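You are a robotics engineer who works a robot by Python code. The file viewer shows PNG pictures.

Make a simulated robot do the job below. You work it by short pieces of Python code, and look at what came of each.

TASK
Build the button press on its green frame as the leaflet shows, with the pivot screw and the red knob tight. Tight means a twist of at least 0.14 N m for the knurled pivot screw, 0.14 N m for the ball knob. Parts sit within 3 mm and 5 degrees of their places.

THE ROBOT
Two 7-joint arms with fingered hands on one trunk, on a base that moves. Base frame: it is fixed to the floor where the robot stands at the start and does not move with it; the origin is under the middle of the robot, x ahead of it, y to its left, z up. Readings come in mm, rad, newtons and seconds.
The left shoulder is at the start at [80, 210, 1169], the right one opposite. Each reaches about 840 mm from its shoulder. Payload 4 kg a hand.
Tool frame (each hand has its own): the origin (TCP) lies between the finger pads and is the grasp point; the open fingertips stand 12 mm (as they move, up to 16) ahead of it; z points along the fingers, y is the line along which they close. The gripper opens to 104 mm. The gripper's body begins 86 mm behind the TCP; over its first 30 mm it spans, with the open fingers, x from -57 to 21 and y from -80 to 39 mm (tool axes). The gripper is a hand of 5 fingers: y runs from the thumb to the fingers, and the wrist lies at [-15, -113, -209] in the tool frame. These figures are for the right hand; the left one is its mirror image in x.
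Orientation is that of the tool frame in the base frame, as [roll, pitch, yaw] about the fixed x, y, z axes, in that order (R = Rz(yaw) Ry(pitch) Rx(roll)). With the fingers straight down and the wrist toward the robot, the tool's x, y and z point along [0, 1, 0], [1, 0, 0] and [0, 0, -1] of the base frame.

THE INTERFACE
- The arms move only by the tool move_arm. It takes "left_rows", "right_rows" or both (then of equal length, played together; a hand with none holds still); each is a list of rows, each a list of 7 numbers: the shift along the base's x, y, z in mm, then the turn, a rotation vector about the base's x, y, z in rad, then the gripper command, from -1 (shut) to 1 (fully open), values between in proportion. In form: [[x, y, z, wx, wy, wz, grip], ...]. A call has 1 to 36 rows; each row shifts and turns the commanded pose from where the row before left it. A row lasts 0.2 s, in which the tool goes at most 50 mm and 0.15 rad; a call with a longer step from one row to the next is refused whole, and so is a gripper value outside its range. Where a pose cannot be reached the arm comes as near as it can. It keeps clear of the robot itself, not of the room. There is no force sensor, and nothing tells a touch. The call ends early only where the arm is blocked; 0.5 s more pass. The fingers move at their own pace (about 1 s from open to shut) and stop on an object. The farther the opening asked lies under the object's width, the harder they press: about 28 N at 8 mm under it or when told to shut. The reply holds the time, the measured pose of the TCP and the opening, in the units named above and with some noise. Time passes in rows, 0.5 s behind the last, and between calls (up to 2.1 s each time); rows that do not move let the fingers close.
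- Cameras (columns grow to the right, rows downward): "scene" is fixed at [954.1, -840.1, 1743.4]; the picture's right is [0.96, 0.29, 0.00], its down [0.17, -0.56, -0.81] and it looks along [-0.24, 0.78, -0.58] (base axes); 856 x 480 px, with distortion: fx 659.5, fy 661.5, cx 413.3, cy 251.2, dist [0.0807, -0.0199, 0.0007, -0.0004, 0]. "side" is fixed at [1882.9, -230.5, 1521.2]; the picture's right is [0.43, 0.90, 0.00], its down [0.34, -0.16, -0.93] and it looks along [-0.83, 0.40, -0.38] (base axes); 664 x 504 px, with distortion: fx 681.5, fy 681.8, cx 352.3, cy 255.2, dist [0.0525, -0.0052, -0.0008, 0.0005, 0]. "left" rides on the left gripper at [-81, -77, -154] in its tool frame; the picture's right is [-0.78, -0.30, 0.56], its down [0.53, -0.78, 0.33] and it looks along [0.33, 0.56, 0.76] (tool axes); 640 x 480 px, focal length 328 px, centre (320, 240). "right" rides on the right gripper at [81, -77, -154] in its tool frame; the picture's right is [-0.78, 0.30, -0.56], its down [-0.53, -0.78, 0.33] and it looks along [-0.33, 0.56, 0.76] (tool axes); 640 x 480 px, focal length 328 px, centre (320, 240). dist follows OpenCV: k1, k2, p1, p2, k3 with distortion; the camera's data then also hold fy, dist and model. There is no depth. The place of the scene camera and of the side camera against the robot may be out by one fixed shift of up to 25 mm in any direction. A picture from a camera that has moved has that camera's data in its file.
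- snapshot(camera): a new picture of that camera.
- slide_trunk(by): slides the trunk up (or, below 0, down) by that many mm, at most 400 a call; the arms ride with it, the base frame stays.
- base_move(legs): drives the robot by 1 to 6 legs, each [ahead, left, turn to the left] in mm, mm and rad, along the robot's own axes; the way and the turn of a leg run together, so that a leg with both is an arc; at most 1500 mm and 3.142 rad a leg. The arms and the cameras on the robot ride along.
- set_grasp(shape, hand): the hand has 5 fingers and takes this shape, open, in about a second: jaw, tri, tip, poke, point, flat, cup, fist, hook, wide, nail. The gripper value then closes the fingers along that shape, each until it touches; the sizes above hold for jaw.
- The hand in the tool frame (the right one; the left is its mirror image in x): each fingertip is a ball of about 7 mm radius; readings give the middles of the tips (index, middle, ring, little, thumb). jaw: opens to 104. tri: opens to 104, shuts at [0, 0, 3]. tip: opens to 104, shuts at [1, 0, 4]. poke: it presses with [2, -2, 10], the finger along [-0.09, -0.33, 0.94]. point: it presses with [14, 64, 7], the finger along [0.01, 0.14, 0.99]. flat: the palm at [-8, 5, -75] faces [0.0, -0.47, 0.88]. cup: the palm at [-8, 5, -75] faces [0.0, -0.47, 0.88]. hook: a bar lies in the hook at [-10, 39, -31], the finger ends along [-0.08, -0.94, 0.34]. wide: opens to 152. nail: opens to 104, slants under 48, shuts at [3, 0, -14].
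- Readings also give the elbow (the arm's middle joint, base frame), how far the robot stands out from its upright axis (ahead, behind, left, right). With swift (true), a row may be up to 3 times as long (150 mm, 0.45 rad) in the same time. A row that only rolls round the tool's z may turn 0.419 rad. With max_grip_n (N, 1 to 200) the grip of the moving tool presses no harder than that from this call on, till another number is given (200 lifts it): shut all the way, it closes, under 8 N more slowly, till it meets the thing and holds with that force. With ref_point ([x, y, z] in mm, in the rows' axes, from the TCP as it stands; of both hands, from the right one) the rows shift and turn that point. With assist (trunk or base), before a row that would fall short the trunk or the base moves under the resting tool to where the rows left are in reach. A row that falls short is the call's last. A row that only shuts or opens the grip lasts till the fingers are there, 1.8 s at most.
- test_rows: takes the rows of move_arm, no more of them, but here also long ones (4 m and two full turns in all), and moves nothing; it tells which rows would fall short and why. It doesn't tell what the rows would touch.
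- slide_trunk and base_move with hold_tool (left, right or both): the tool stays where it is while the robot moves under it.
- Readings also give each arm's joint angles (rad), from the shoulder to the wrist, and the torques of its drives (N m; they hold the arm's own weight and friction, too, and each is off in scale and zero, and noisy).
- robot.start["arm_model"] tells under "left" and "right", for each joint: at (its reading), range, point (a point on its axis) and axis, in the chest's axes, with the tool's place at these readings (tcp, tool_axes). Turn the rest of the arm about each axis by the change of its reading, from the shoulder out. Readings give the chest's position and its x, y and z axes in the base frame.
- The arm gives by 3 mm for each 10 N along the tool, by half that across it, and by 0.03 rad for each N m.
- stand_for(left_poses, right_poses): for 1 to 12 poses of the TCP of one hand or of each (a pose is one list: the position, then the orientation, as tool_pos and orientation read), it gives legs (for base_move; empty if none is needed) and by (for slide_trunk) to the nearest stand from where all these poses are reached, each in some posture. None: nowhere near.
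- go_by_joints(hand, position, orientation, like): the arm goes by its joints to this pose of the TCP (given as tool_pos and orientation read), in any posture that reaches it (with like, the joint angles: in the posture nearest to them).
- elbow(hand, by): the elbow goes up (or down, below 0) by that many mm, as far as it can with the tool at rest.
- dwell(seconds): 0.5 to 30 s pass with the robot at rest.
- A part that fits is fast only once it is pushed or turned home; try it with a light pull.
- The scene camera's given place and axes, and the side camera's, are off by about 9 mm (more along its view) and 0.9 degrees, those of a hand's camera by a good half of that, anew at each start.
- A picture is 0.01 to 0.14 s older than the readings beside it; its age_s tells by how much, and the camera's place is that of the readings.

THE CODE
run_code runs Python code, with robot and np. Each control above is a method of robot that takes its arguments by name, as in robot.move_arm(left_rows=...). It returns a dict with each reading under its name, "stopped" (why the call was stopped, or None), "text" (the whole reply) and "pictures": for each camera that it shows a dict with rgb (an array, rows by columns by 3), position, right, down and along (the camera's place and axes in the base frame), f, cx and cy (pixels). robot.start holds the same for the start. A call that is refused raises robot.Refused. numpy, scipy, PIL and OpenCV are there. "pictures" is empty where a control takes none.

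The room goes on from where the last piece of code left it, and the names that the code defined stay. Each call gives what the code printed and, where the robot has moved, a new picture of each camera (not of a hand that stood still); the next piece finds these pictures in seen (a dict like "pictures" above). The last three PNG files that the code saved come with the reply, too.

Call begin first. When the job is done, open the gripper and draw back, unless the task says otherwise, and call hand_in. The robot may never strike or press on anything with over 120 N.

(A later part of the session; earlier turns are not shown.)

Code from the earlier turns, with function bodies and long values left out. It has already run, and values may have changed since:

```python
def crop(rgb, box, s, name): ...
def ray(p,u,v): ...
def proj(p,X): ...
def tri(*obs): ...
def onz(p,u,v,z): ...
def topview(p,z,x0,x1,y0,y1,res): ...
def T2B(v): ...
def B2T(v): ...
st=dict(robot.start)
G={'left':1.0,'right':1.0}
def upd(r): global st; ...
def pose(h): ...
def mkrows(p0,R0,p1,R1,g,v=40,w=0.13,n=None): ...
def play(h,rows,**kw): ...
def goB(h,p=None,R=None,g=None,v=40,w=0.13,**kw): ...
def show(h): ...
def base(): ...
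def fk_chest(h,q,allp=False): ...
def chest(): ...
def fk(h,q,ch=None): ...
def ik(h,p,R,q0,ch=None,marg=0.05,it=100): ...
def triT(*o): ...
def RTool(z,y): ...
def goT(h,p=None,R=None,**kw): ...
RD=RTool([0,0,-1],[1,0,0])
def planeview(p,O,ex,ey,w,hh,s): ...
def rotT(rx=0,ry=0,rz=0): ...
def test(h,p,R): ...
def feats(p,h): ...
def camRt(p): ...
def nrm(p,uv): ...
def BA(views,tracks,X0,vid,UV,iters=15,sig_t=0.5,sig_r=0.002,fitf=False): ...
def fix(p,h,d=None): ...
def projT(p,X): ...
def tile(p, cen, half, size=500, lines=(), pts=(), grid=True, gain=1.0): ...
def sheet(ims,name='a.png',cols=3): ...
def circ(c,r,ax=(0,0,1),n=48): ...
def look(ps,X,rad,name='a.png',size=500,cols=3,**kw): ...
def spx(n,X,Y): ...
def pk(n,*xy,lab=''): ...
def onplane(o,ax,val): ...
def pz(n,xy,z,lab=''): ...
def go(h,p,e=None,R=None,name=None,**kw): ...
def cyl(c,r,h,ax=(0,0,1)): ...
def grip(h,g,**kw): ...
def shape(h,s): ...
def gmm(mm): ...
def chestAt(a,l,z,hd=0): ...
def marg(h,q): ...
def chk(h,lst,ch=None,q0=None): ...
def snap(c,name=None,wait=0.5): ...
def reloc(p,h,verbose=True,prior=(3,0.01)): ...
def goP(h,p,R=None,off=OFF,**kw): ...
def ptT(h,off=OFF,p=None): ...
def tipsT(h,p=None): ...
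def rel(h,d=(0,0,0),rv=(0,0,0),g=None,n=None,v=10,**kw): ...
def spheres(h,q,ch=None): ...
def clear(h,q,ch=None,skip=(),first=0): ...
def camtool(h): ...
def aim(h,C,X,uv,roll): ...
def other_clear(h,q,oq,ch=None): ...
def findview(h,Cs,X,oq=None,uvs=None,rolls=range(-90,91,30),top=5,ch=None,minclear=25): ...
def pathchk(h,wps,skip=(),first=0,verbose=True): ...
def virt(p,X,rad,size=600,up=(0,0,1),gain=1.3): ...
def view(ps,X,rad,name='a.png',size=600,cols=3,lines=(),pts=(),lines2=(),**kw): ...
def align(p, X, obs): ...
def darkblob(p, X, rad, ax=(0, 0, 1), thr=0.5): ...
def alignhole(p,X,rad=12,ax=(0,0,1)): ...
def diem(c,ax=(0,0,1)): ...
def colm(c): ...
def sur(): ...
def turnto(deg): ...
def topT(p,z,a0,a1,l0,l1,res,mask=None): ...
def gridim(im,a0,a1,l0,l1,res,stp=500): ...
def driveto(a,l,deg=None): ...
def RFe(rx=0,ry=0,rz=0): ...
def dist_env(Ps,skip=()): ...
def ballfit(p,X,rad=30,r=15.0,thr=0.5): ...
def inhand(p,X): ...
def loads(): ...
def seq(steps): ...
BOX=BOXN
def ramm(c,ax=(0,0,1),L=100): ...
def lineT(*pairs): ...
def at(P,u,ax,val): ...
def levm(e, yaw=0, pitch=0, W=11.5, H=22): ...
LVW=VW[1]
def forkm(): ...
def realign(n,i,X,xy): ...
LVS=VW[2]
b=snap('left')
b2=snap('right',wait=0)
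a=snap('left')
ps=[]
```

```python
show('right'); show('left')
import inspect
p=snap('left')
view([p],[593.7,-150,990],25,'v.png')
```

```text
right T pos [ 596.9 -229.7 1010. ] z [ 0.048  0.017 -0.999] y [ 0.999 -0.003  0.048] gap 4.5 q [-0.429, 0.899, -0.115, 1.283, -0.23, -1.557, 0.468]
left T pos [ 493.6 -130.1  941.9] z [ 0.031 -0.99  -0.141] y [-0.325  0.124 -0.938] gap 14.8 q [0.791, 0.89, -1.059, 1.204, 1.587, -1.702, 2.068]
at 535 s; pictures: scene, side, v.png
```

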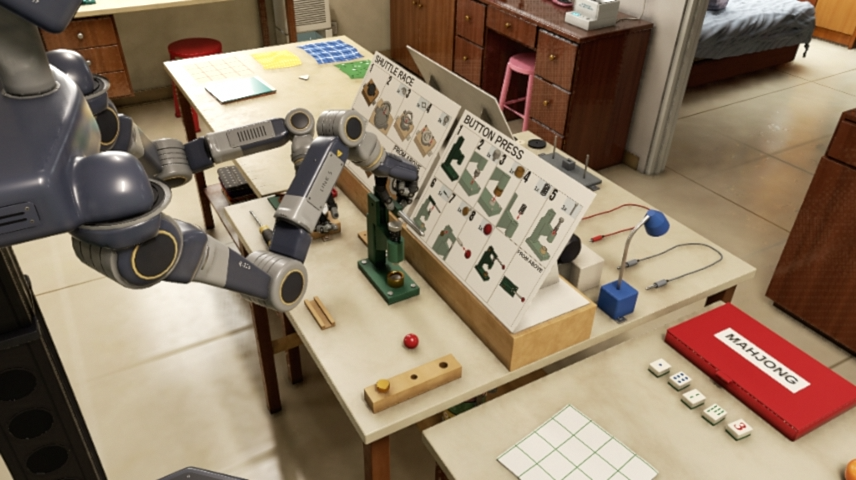

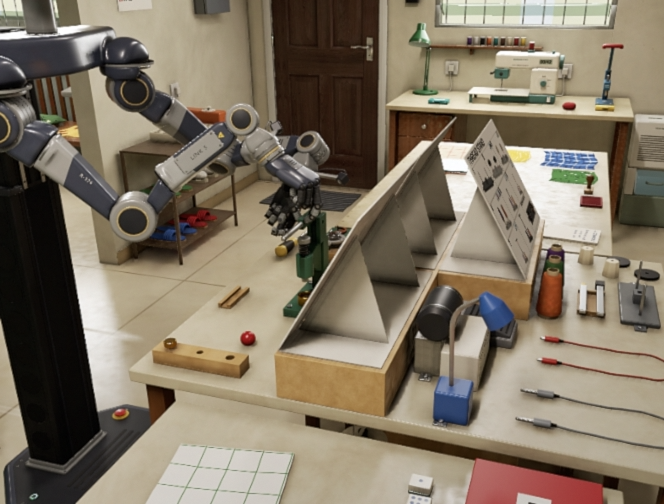

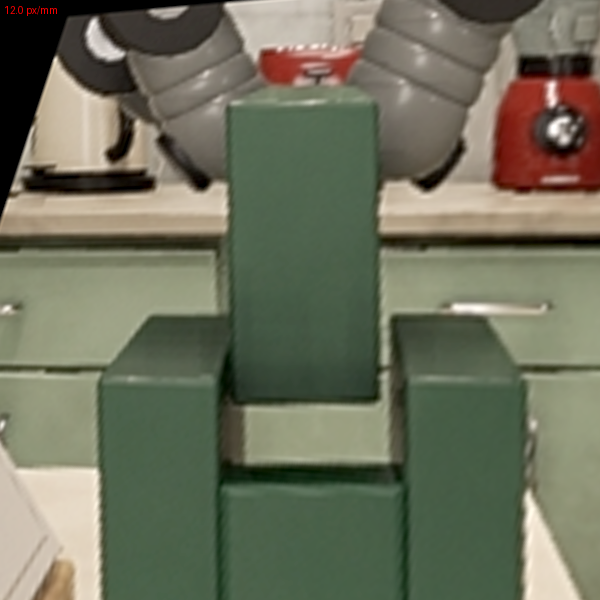

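```python
rel('right',(0,0,-4),v=2)
pa=snap('left'); show('right')
rel('right',(0,0,-4),v=2)
pb=snap('left'); show('right'); loads()
view([pa,pb],[593.7,-150,985],25,'v.png',cols=2)
```

```text
right T pos [ 596.9 -230.5 1004.4] z [ 0.048  0.017 -0.999] y [ 0.999 -0.003  0.048] gap 4.5 q [-0.429, 0.892, -0.115, 1.285, -0.232, -1.55, 0.471]
right T pos [ 598.3 -230.3 1000.1] z [ 0.048  0.017 -0.999] y [ 0.999 -0.003  0.048] gap 4.5 q [-0.431, 0.885, -0.115, 1.278, -0.232, -1.538, 0.475]
gaps 14.8 4.5
at 538 s; pictures: scene, right, side, v.png
```

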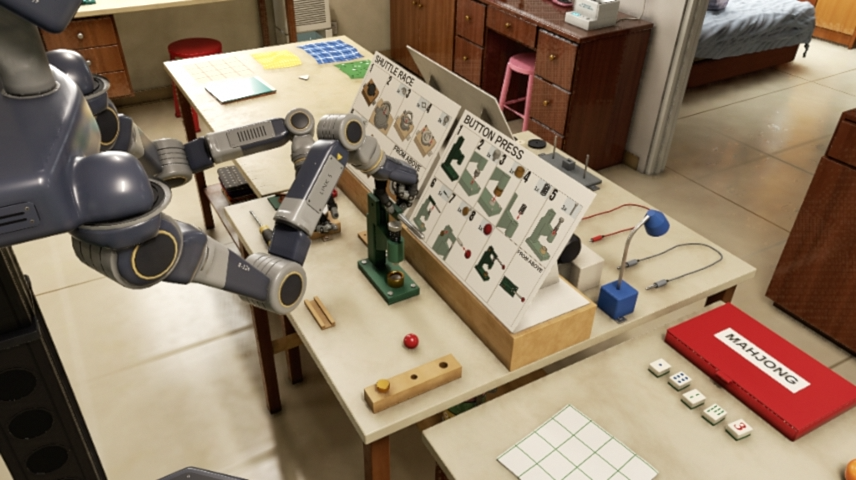

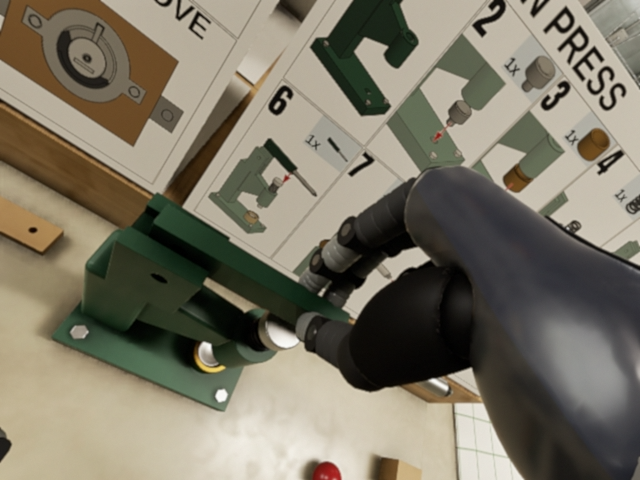

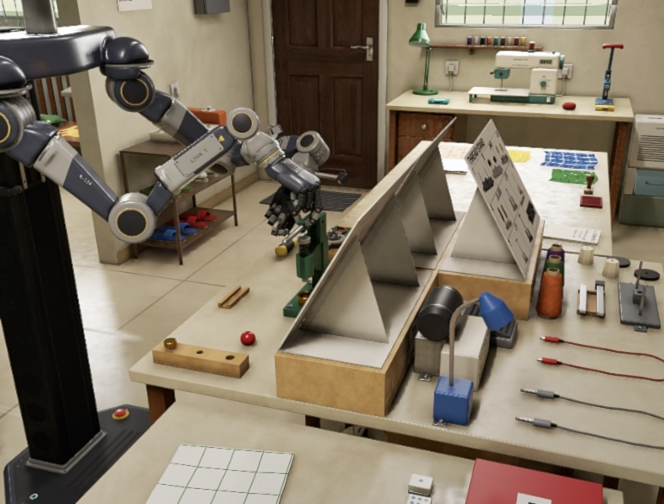

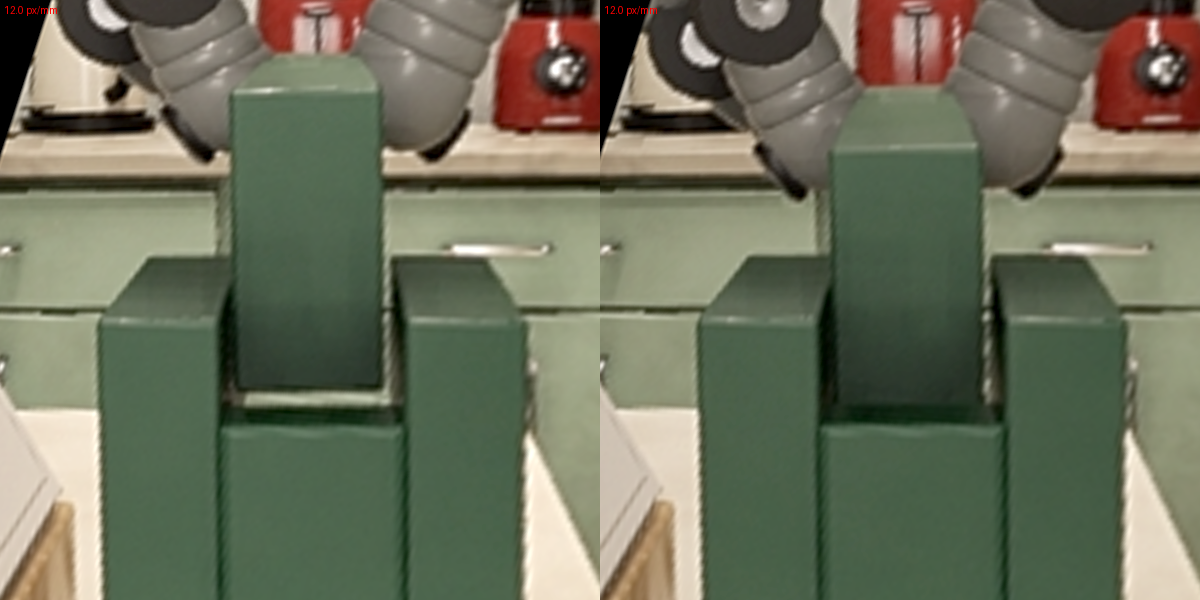

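```python
rel('right',(0,0,-5),v=2)
pa=snap('left'); show('right')
rel('right',(0,0,-4),v=2)
pb=snap('left'); show('right'); loads()
view([pa,pb],[593.7,-150,985],25,'v.png',cols=2)
print(LVW[4], LVW[5])
```

```text
right T pos [ 598.9 -230.   995.5] z [ 0.048  0.017 -0.999] y [ 0.999 -0.003  0.048] gap 4.5 q [-0.429, 0.874, -0.115, 1.278, -0.232, -1.527, 0.475]
right T pos [ 596.  -230.3  991.7] z [ 0.048  0.017 -0.999] y [ 0.999 -0.003  0.048] gap 4.5 q [-0.429, 0.867, -0.115, 1.278, -0.234, -1.52, 0.478]
gaps 14.8 4.5
[535.56024493 -44.1563085  942.39170976] [[-0.78618223  0.47685322  0.39310113]
 [ 0.60536909  0.4663153   0.64504131]
 [ 0.12428096  0.7450913  -0.65528101]]
at 540 s; pictures: scene, right, side, v.png
```

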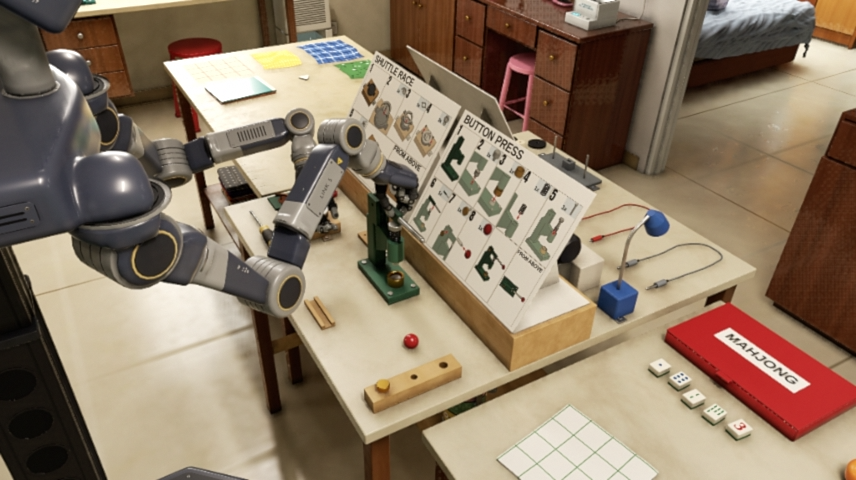

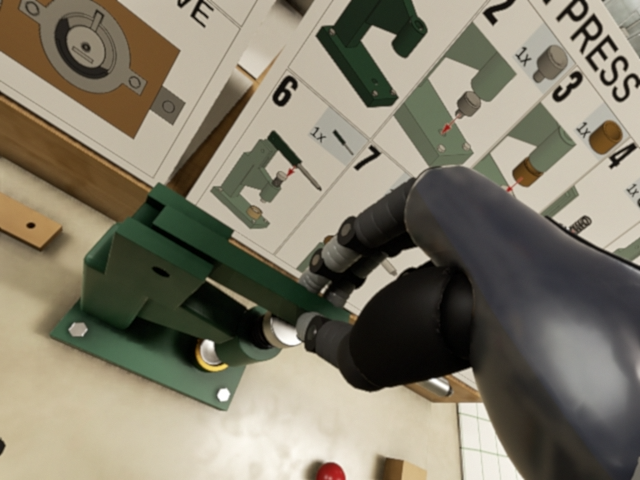

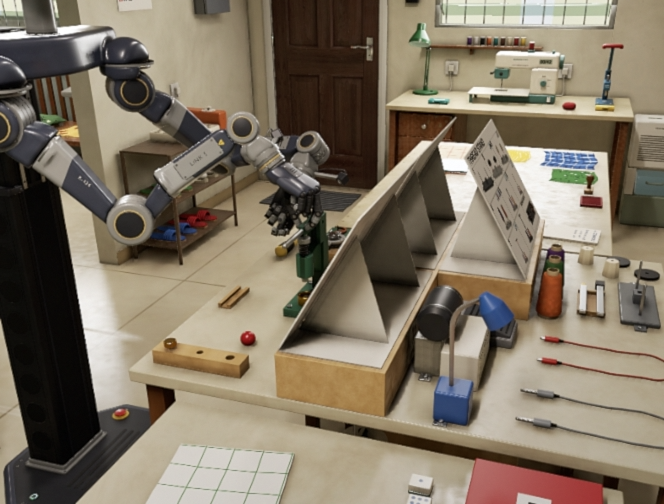

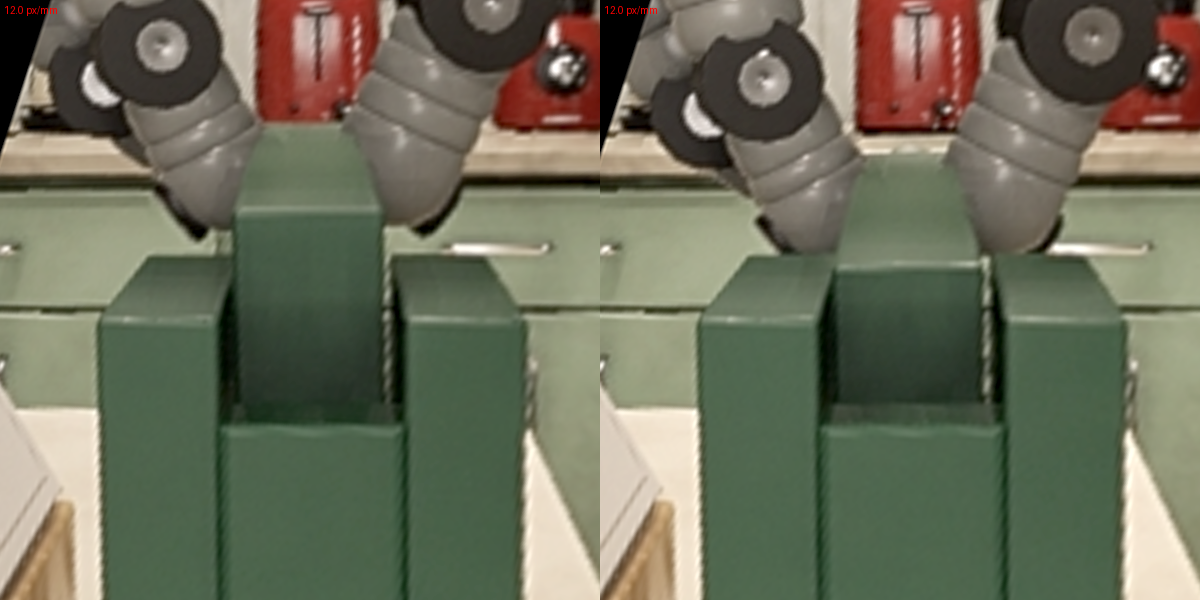

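```python
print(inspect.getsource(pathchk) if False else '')
wp=[([480,-20,950],LVS[5]),([480,10,980],rotT(-20,0,-20)@RD),(LVW[4],LVW[5])]
try:
    print(pathchk('left',wp))
except Exception as e: print('err',e)
```

```text
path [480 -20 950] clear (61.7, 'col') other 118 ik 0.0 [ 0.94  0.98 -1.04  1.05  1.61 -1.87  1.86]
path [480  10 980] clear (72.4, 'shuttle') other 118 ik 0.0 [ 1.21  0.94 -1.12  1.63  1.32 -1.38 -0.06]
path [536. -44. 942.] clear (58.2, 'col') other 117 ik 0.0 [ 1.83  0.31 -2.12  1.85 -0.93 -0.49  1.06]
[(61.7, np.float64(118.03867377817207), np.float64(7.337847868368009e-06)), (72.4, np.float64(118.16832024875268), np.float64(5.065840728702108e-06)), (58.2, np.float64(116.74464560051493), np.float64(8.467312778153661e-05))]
at 540 s; pictures: none, as the robot has not moved
```

```python
for pT,R in wp:
    goT('left',pT,R,v=25)
    show('left')
p=snap('left','l.png')
view([p],[577.7,-153.3,972.8],22,'v.png',gain=1.6)
```

```text
left T pos [476.4 -17.8 949.4] z [ 0.033 -0.99  -0.14 ] y [-0.324  0.122 -0.938] gap 14.8 q [0.97, 0.979, -1.075, 1.075, 1.639, -1.855, 1.857]
left T pos [482.2   8.8 981.6] z [-0.108 -0.321 -0.941] y [ 0.942 -0.337  0.007] gap 14.8 q [1.223, 0.942, -1.129, 1.655, 1.321, -1.363, -0.042]
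left T pos [533.3 -45.4 942.9] z [ 0.735  0.153 -0.661] y [ 0.671 -0.027  0.741] gap 14.8 q [1.885, 0.3, -2.169, 1.861, -0.918, -0.478, 1.035]
at 549 s; pictures: scene, left, side, v.png
```

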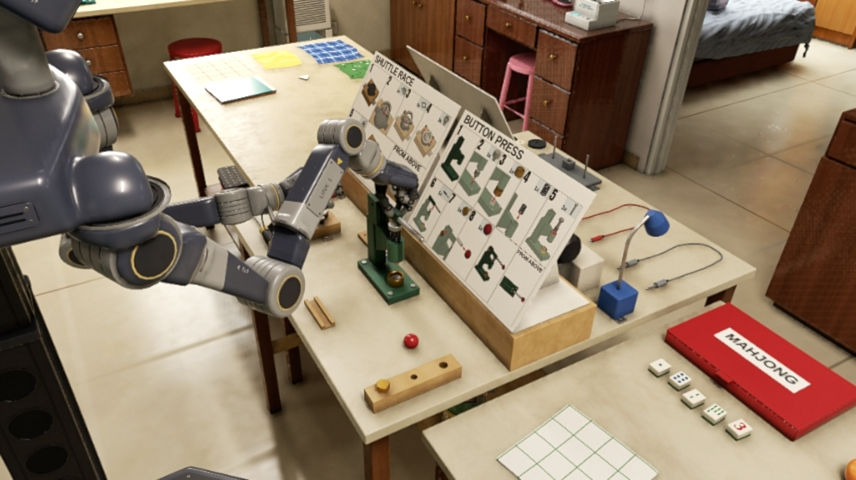

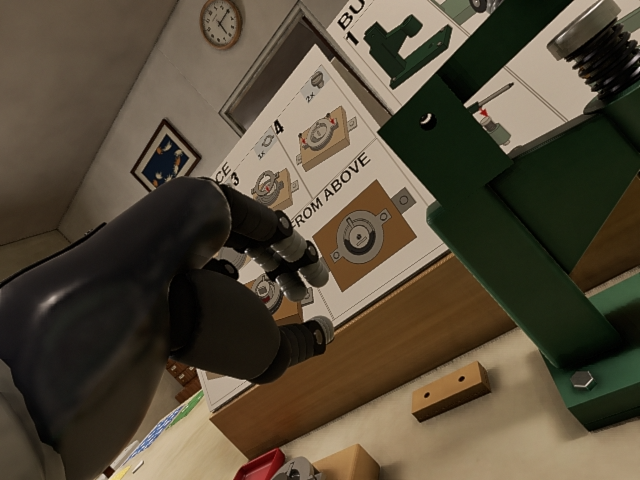

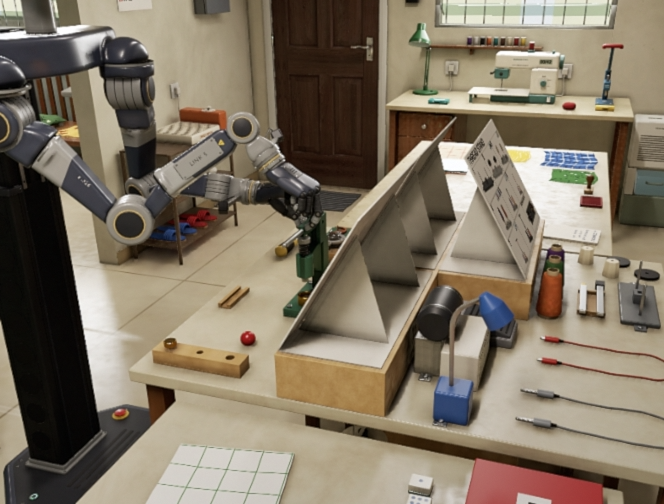

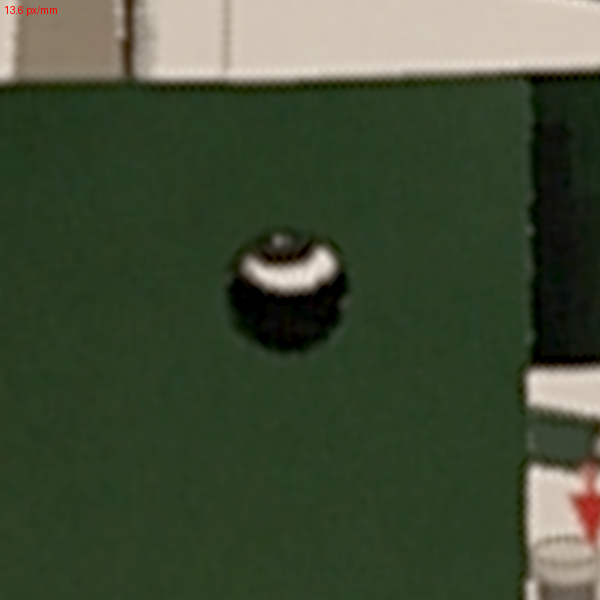

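```python
p0=p
rel('right',(0,0,-2),v=1)
p1=snap('left'); show('right')
rel('right',(0,0,-1.5),v=1)
p2=snap('left'); show('right')
view([p0,p1,p2],[577.7,-152.5,973.5],9,'v.png',gain=1.6,size=450)
view([p2],[590,-195,965],65,'v2.png',gain=1.8,size=900)
```

```text
right T pos [ 597.7 -230.4  989.7] z [ 0.048  0.017 -0.999] y [ 0.999 -0.003  0.048] gap 4.2 q [-0.428, 0.862, -0.117, 1.272, -0.234, -1.511, 0.48]
right T pos [ 599.6 -230.7  987.3] z [ 0.048  0.017 -0.999] y [ 0.999 -0.003  0.048] gap 5.0 q [-0.428, 0.86, -0.115, 1.269, -0.232, -1.506, 0.48]
at 552 s; pictures: scene, right, side, v.png, v2.png
```

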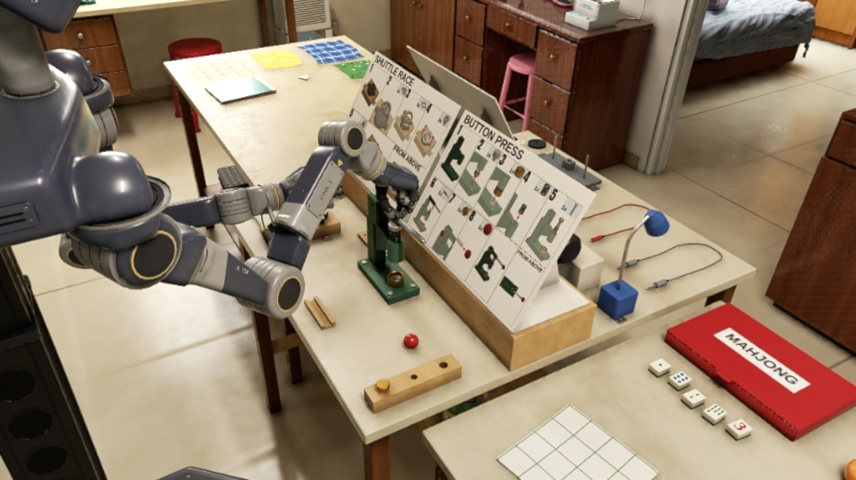

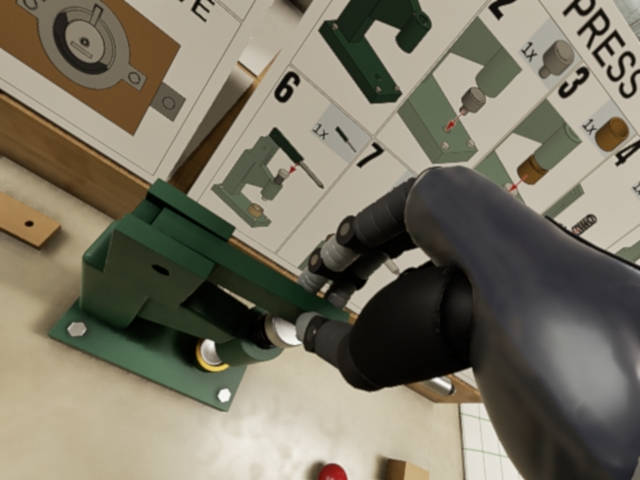

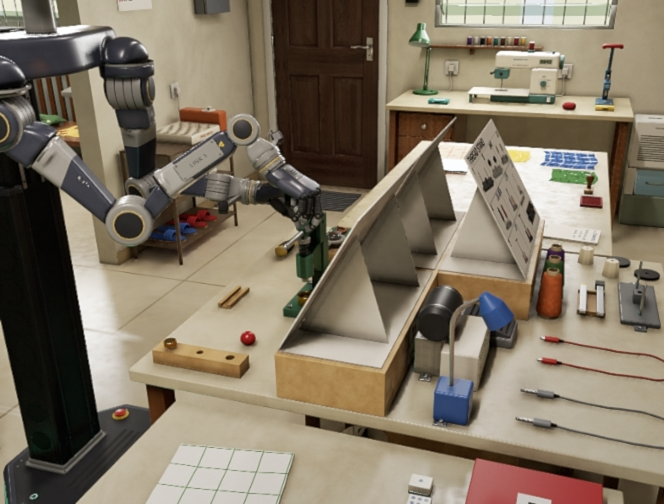

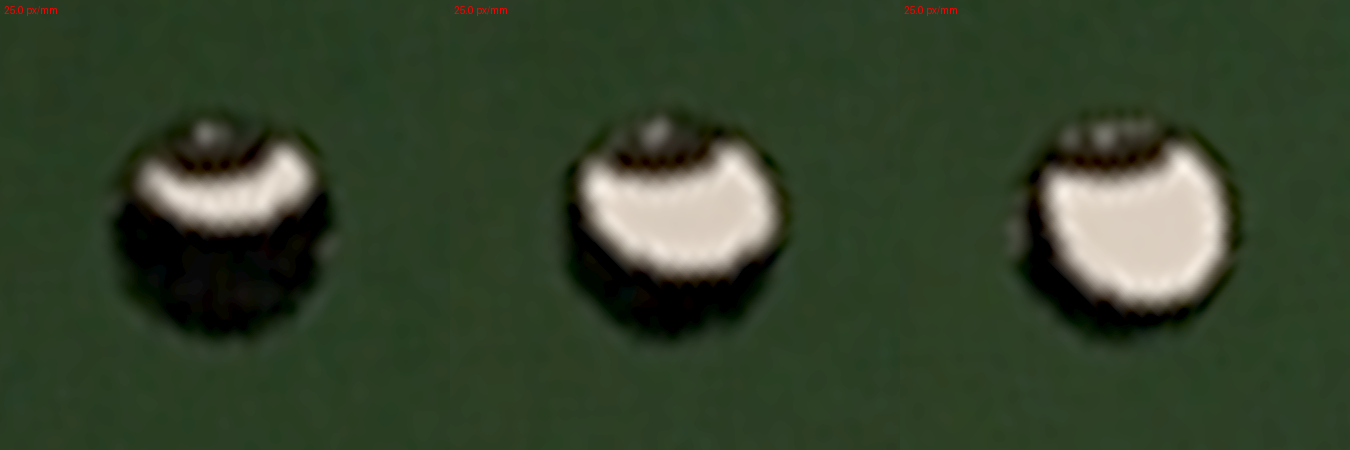

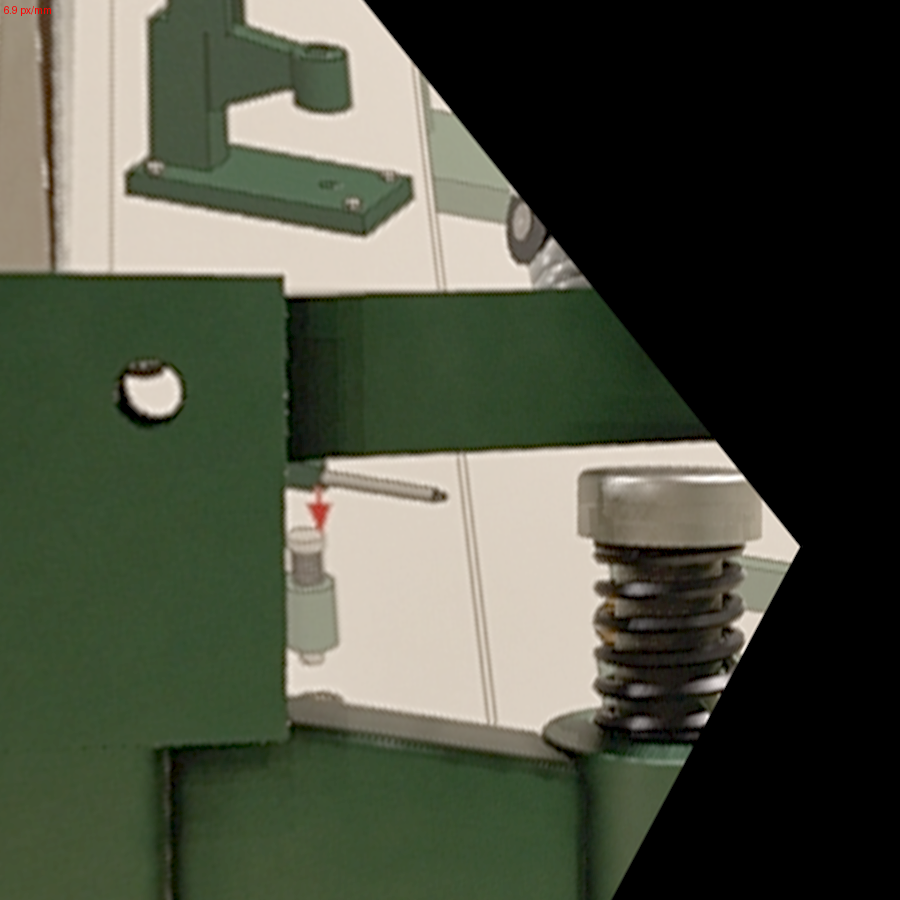

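```python
import dis
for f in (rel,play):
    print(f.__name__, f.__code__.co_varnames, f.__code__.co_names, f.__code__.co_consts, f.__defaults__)
print(G)
print(T2B, B2T)
print([k for k in st.keys()])
print(st['text'][:1500])
```

```text
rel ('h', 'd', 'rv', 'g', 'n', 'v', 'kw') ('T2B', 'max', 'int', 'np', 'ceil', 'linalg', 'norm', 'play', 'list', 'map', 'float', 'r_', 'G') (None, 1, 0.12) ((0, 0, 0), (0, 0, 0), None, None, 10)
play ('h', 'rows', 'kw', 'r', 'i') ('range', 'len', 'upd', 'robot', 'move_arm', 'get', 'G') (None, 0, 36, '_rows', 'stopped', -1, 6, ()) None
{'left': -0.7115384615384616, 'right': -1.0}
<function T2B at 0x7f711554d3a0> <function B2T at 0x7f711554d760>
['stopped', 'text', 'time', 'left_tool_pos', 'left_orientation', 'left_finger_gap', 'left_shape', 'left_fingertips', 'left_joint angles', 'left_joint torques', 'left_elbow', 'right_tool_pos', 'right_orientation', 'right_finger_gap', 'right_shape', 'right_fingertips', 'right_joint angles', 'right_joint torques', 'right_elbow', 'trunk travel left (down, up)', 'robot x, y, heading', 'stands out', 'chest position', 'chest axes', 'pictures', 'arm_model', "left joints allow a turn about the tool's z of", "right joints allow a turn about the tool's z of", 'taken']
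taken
at 552 s; pictures: none, as the robot has not moved
```

```python
tcp=B2T(st['right_tool_pos'])
ref=T2B(np.array([593,-153.5,973.8])-tcp)
print(tcp,ref)
rel('right',(0,0.8,-0.3),rv=(np.radians(2.0),0,0),n=4,ref_point=[float(x) for x in ref])
p3=snap('left'); show('right')
view([p2,p3],[577.7,-152.5,973.5],9,'v.png',gain=1.6,size=450)
view([p3],[590,-195,965],65,'v2.png',gain=1.8,size=900)
```

```text
[ 599.55101208 -230.72712001  987.3       ] [-60.69659841  48.19612812 -13.5       ]
right T pos [ 597.7 -229.7  984.5] z [ 0.052  0.052 -0.997] y [ 0.999 -0.001  0.052] gap 5.0 q [-0.422, 0.84, -0.103, 1.29, -0.213, -1.485, 0.485]
at 553 s; pictures: scene, side, v.png, v2.png
```

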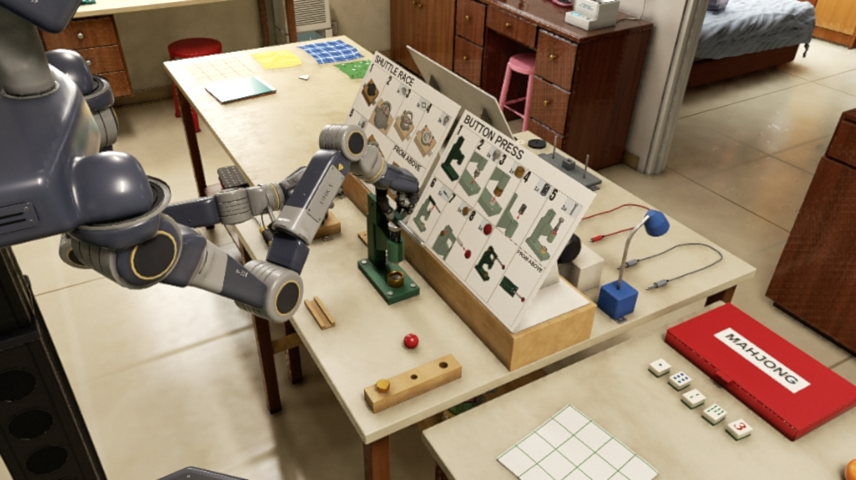

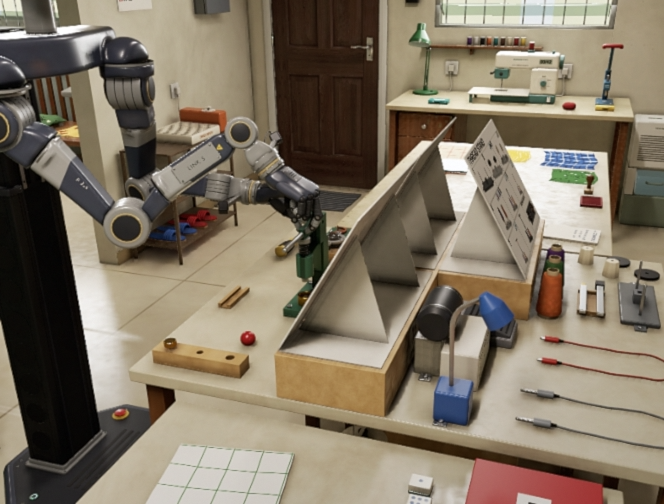

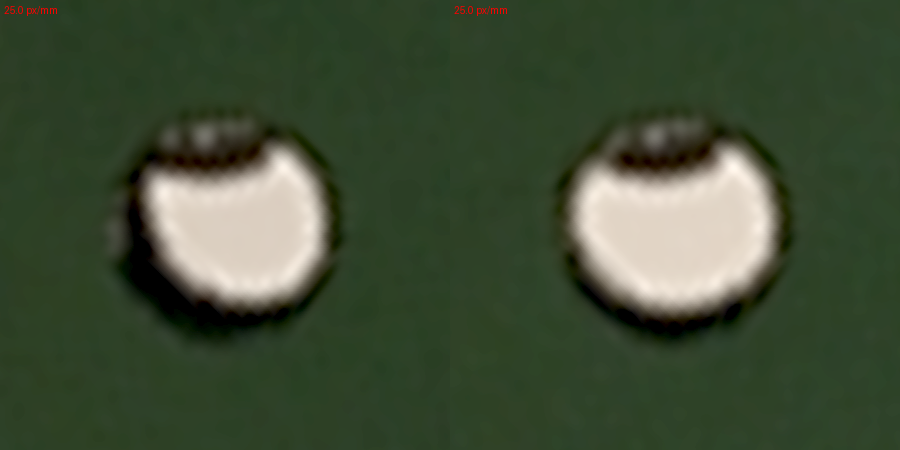

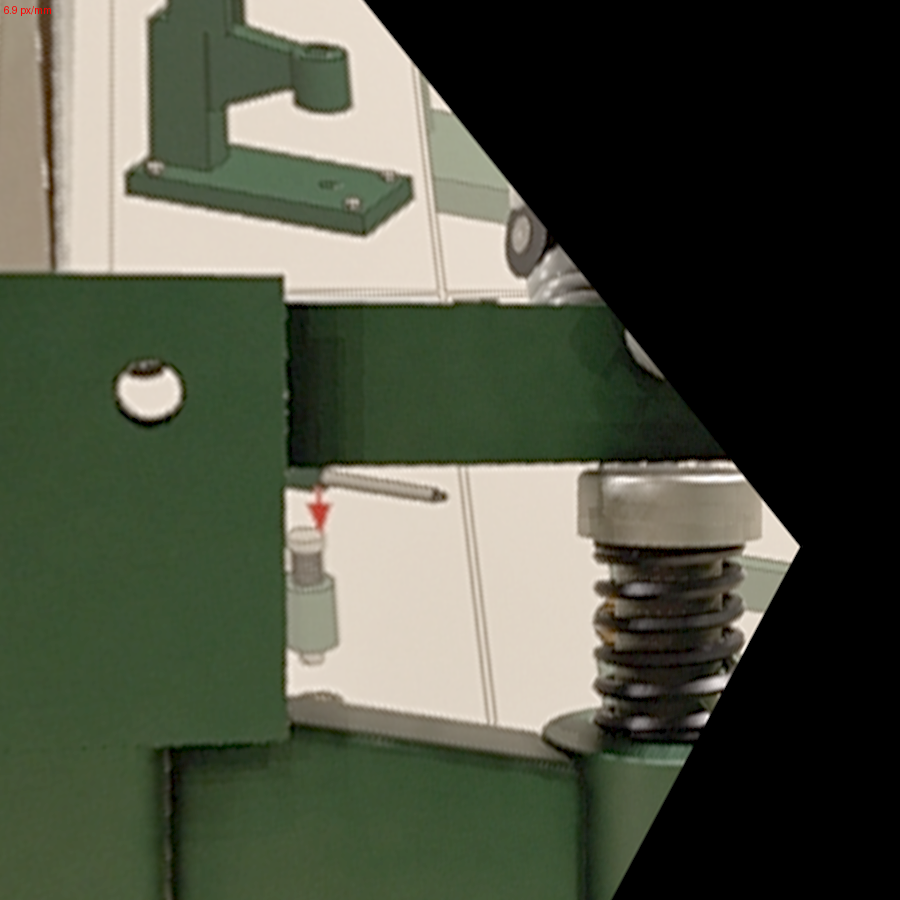

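```python
rel('right',(0,0,-1.2),n=2)
p4=snap('left'); show('right')
view([p3,p4],[577.7,-152.5,973.5],9,'v.png',gain=1.6,size=450)
view([p4],[590,-195,965],65,'v2.png',gain=1.8,size=900)
```

```text
right T pos [ 598.4 -230.4  983.8] z [ 0.052  0.052 -0.997] y [ 0.999 -0.001  0.052] gap 5.0 q [-0.422, 0.838, -0.103, 1.29, -0.213, -1.484, 0.485]
at 555 s; pictures: scene, side, v.png, v2.png
```

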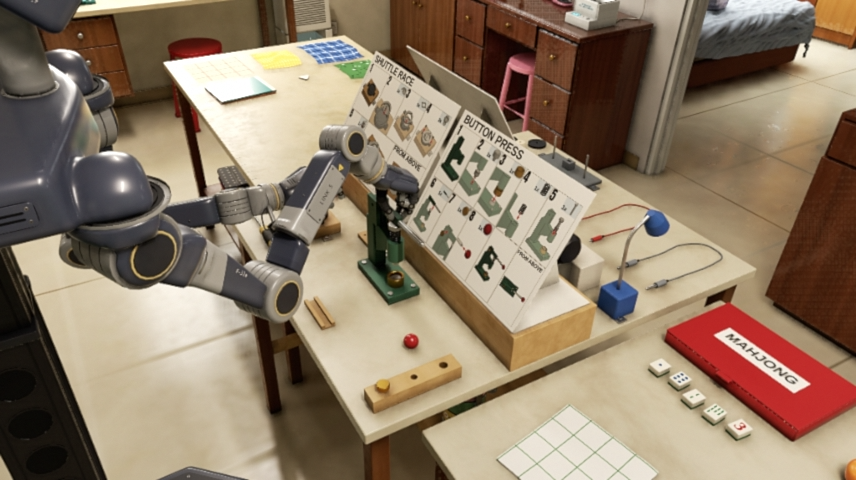

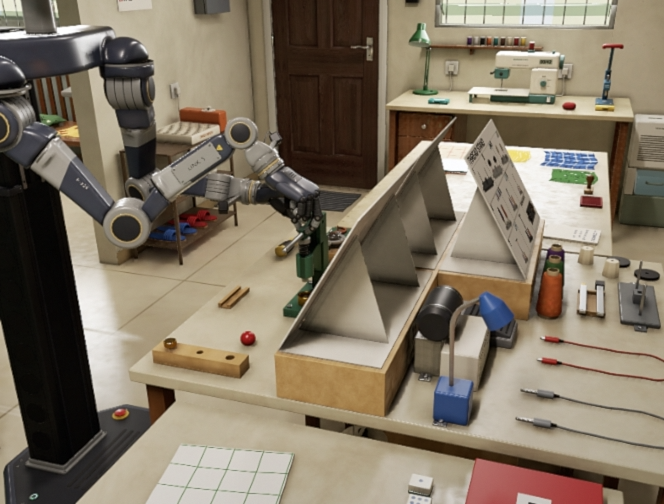

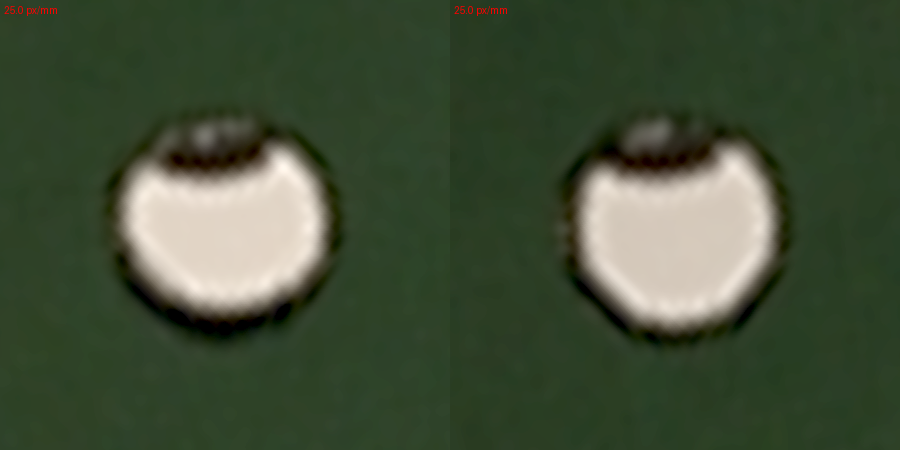

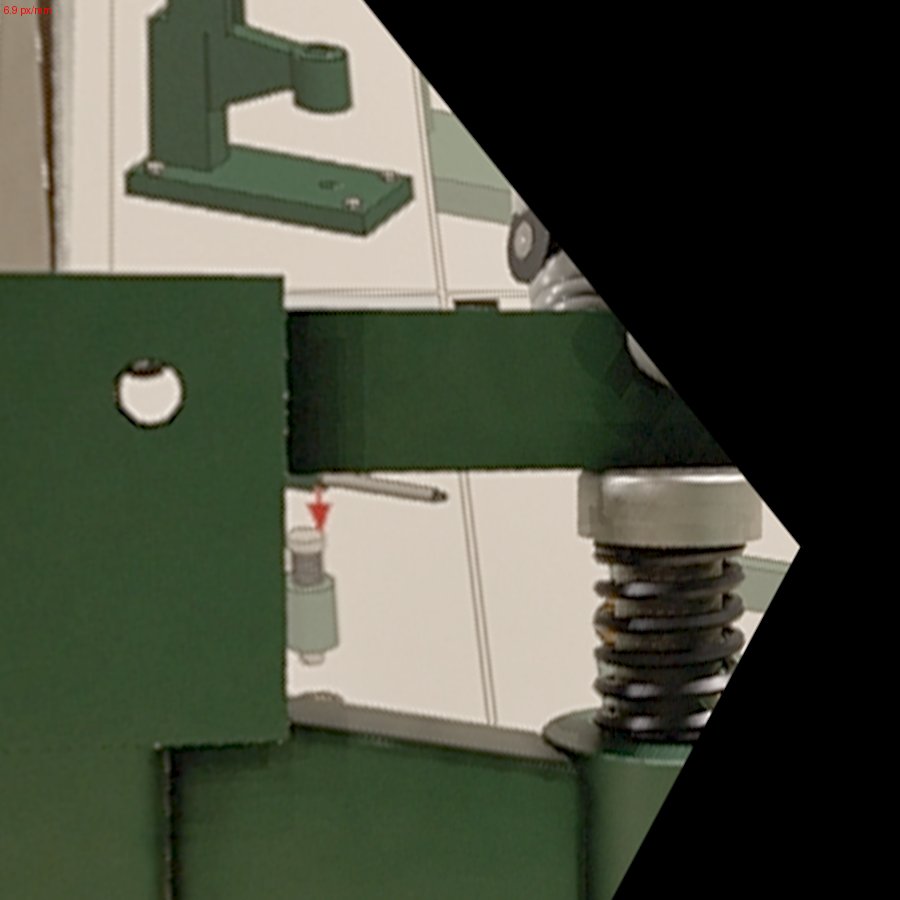

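```python
grip('right',-1,max_grip_n=6)
p5=snap('left'); show('right')
for mm in (5,8,11,14,18):
    grip('right',gmm(mm)); print(mm,st['right_finger_gap'])
p6=snap('left'); show('right')
view([p4,p5,p6],[577.7,-152.5,973.5],9,'v.png',gain=1.6,size=450)
view([p6],[590,-195,965],65,'v2.png',gain=1.8,size=900)
```

```text
right T pos [ 598.5 -230.5  984.2] z [ 0.052  0.052 -0.997] y [ 0.999 -0.001  0.052] gap 5.2 q [-0.422, 0.838, -0.103, 1.292, -0.213, -1.484, 0.485]
5 6.1
8 9.0
11 14.4
14 15.7
18 18.2
right T pos [ 597.6 -230.6  983.4] z [ 0.051  0.052 -0.997] y [ 0.999 -0.001  0.052] gap 19.1 q [-0.422, 0.838, -0.101, 1.288, -0.213, -1.482, 0.485]
at 560 s; pictures: scene, right, side, v.png, v2.png
```

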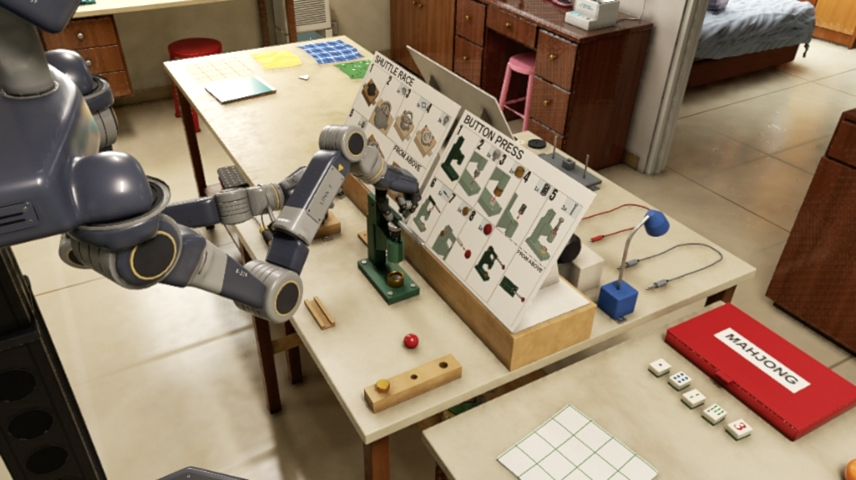

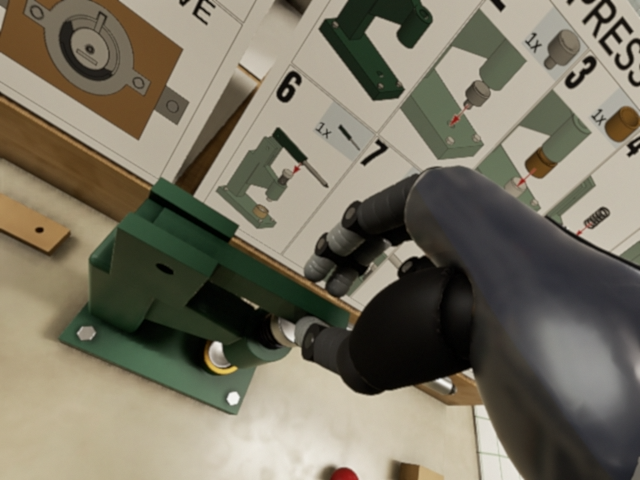

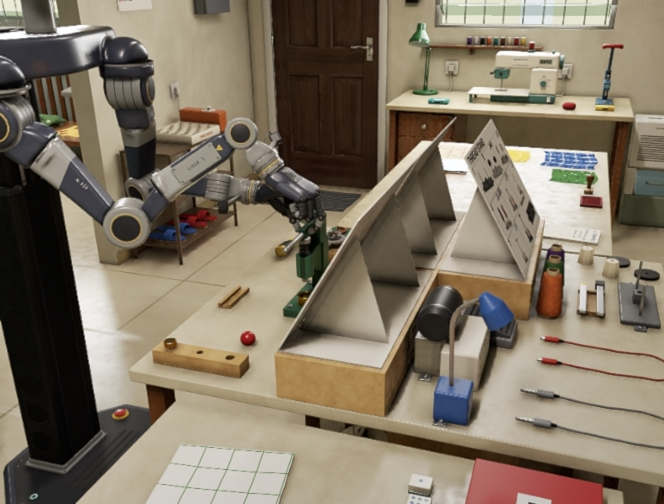

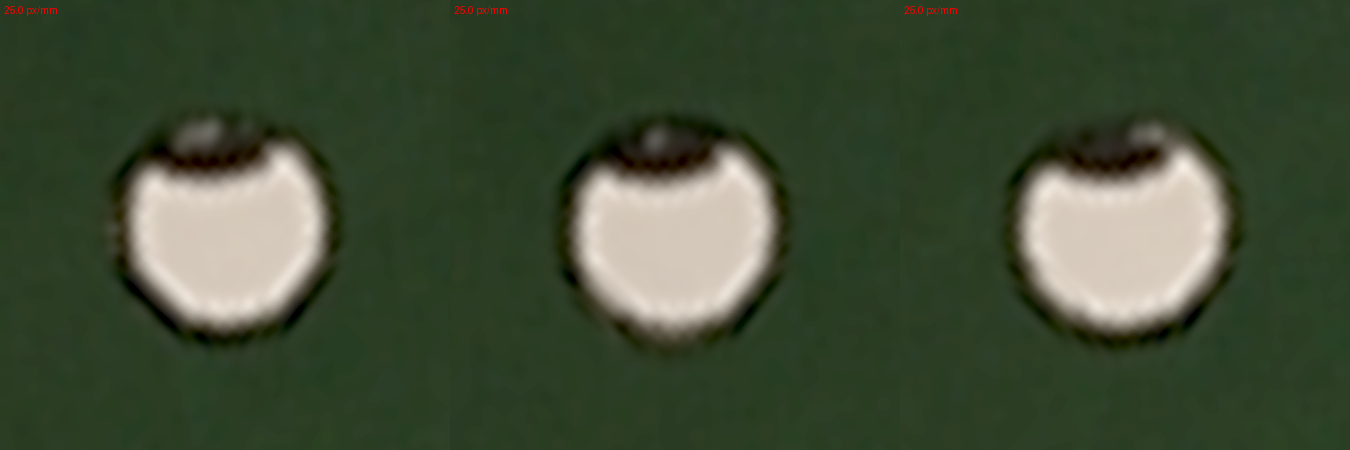

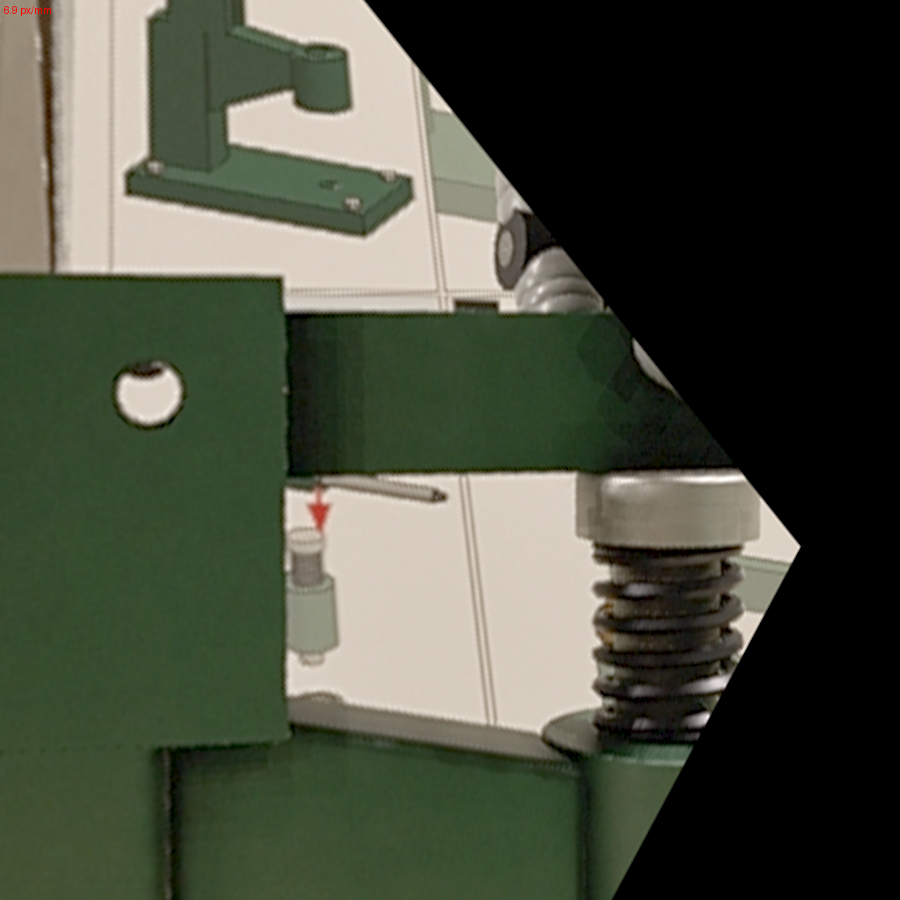

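```python
for mm in (26,36,46):
    grip('right',gmm(mm)); print(mm,st['right_finger_gap'])
rel('right',(0,0,20),v=5)
rel('right',(0,0,50),v=15)
p7=snap('left'); show('right')
view([p6,p7],[577.7,-152.5,973.5],9,'v.png',gain=1.6,size=450)
print(BOX)
```

```text
26 25.9
36 35.9
46 45.0
right T pos [ 597.4 -228.9 1053.5] z [ 0.049  0.051 -0.997] y [ 0.999 -0.     0.05 ] gap 45.2 q [-0.428, 0.99, -0.094, 1.293, -0.202, -1.632, 0.445]
{'table': ([346, -557, 700], [1368, 300, 781]), 'lbox': ([665, -557, 781], [1000, 300, 886]), 'fbase': ([553, -270, 781], [631, -105, 806]), 'col': ([575, -172, 781], [612, -112, 990]), 'arm': ([574, -249, 860], [611, -170, 940]), 'block': ([385, -527, 781], [575, -490, 826]), 'lever': ([390, -375, 781], [428, -170, 803]), 'shuttle': ([450, 0, 781], [560, 160, 835]), 'sd': ([370, 0, 781], [420, 230, 812]), 'die': ([573, -250, 800], [612, -211, 823]), 'spr': ([578, -244, 920], [606, -216, 963]), 'ball': ([np.float64(514.1), np.float64(-424.8), np.float64(780.8)], [np.float64(546.1), np.float64(-392.8), np.float64(812.8)])}
at 564 s; pictures: scene, right, side, v.png
```

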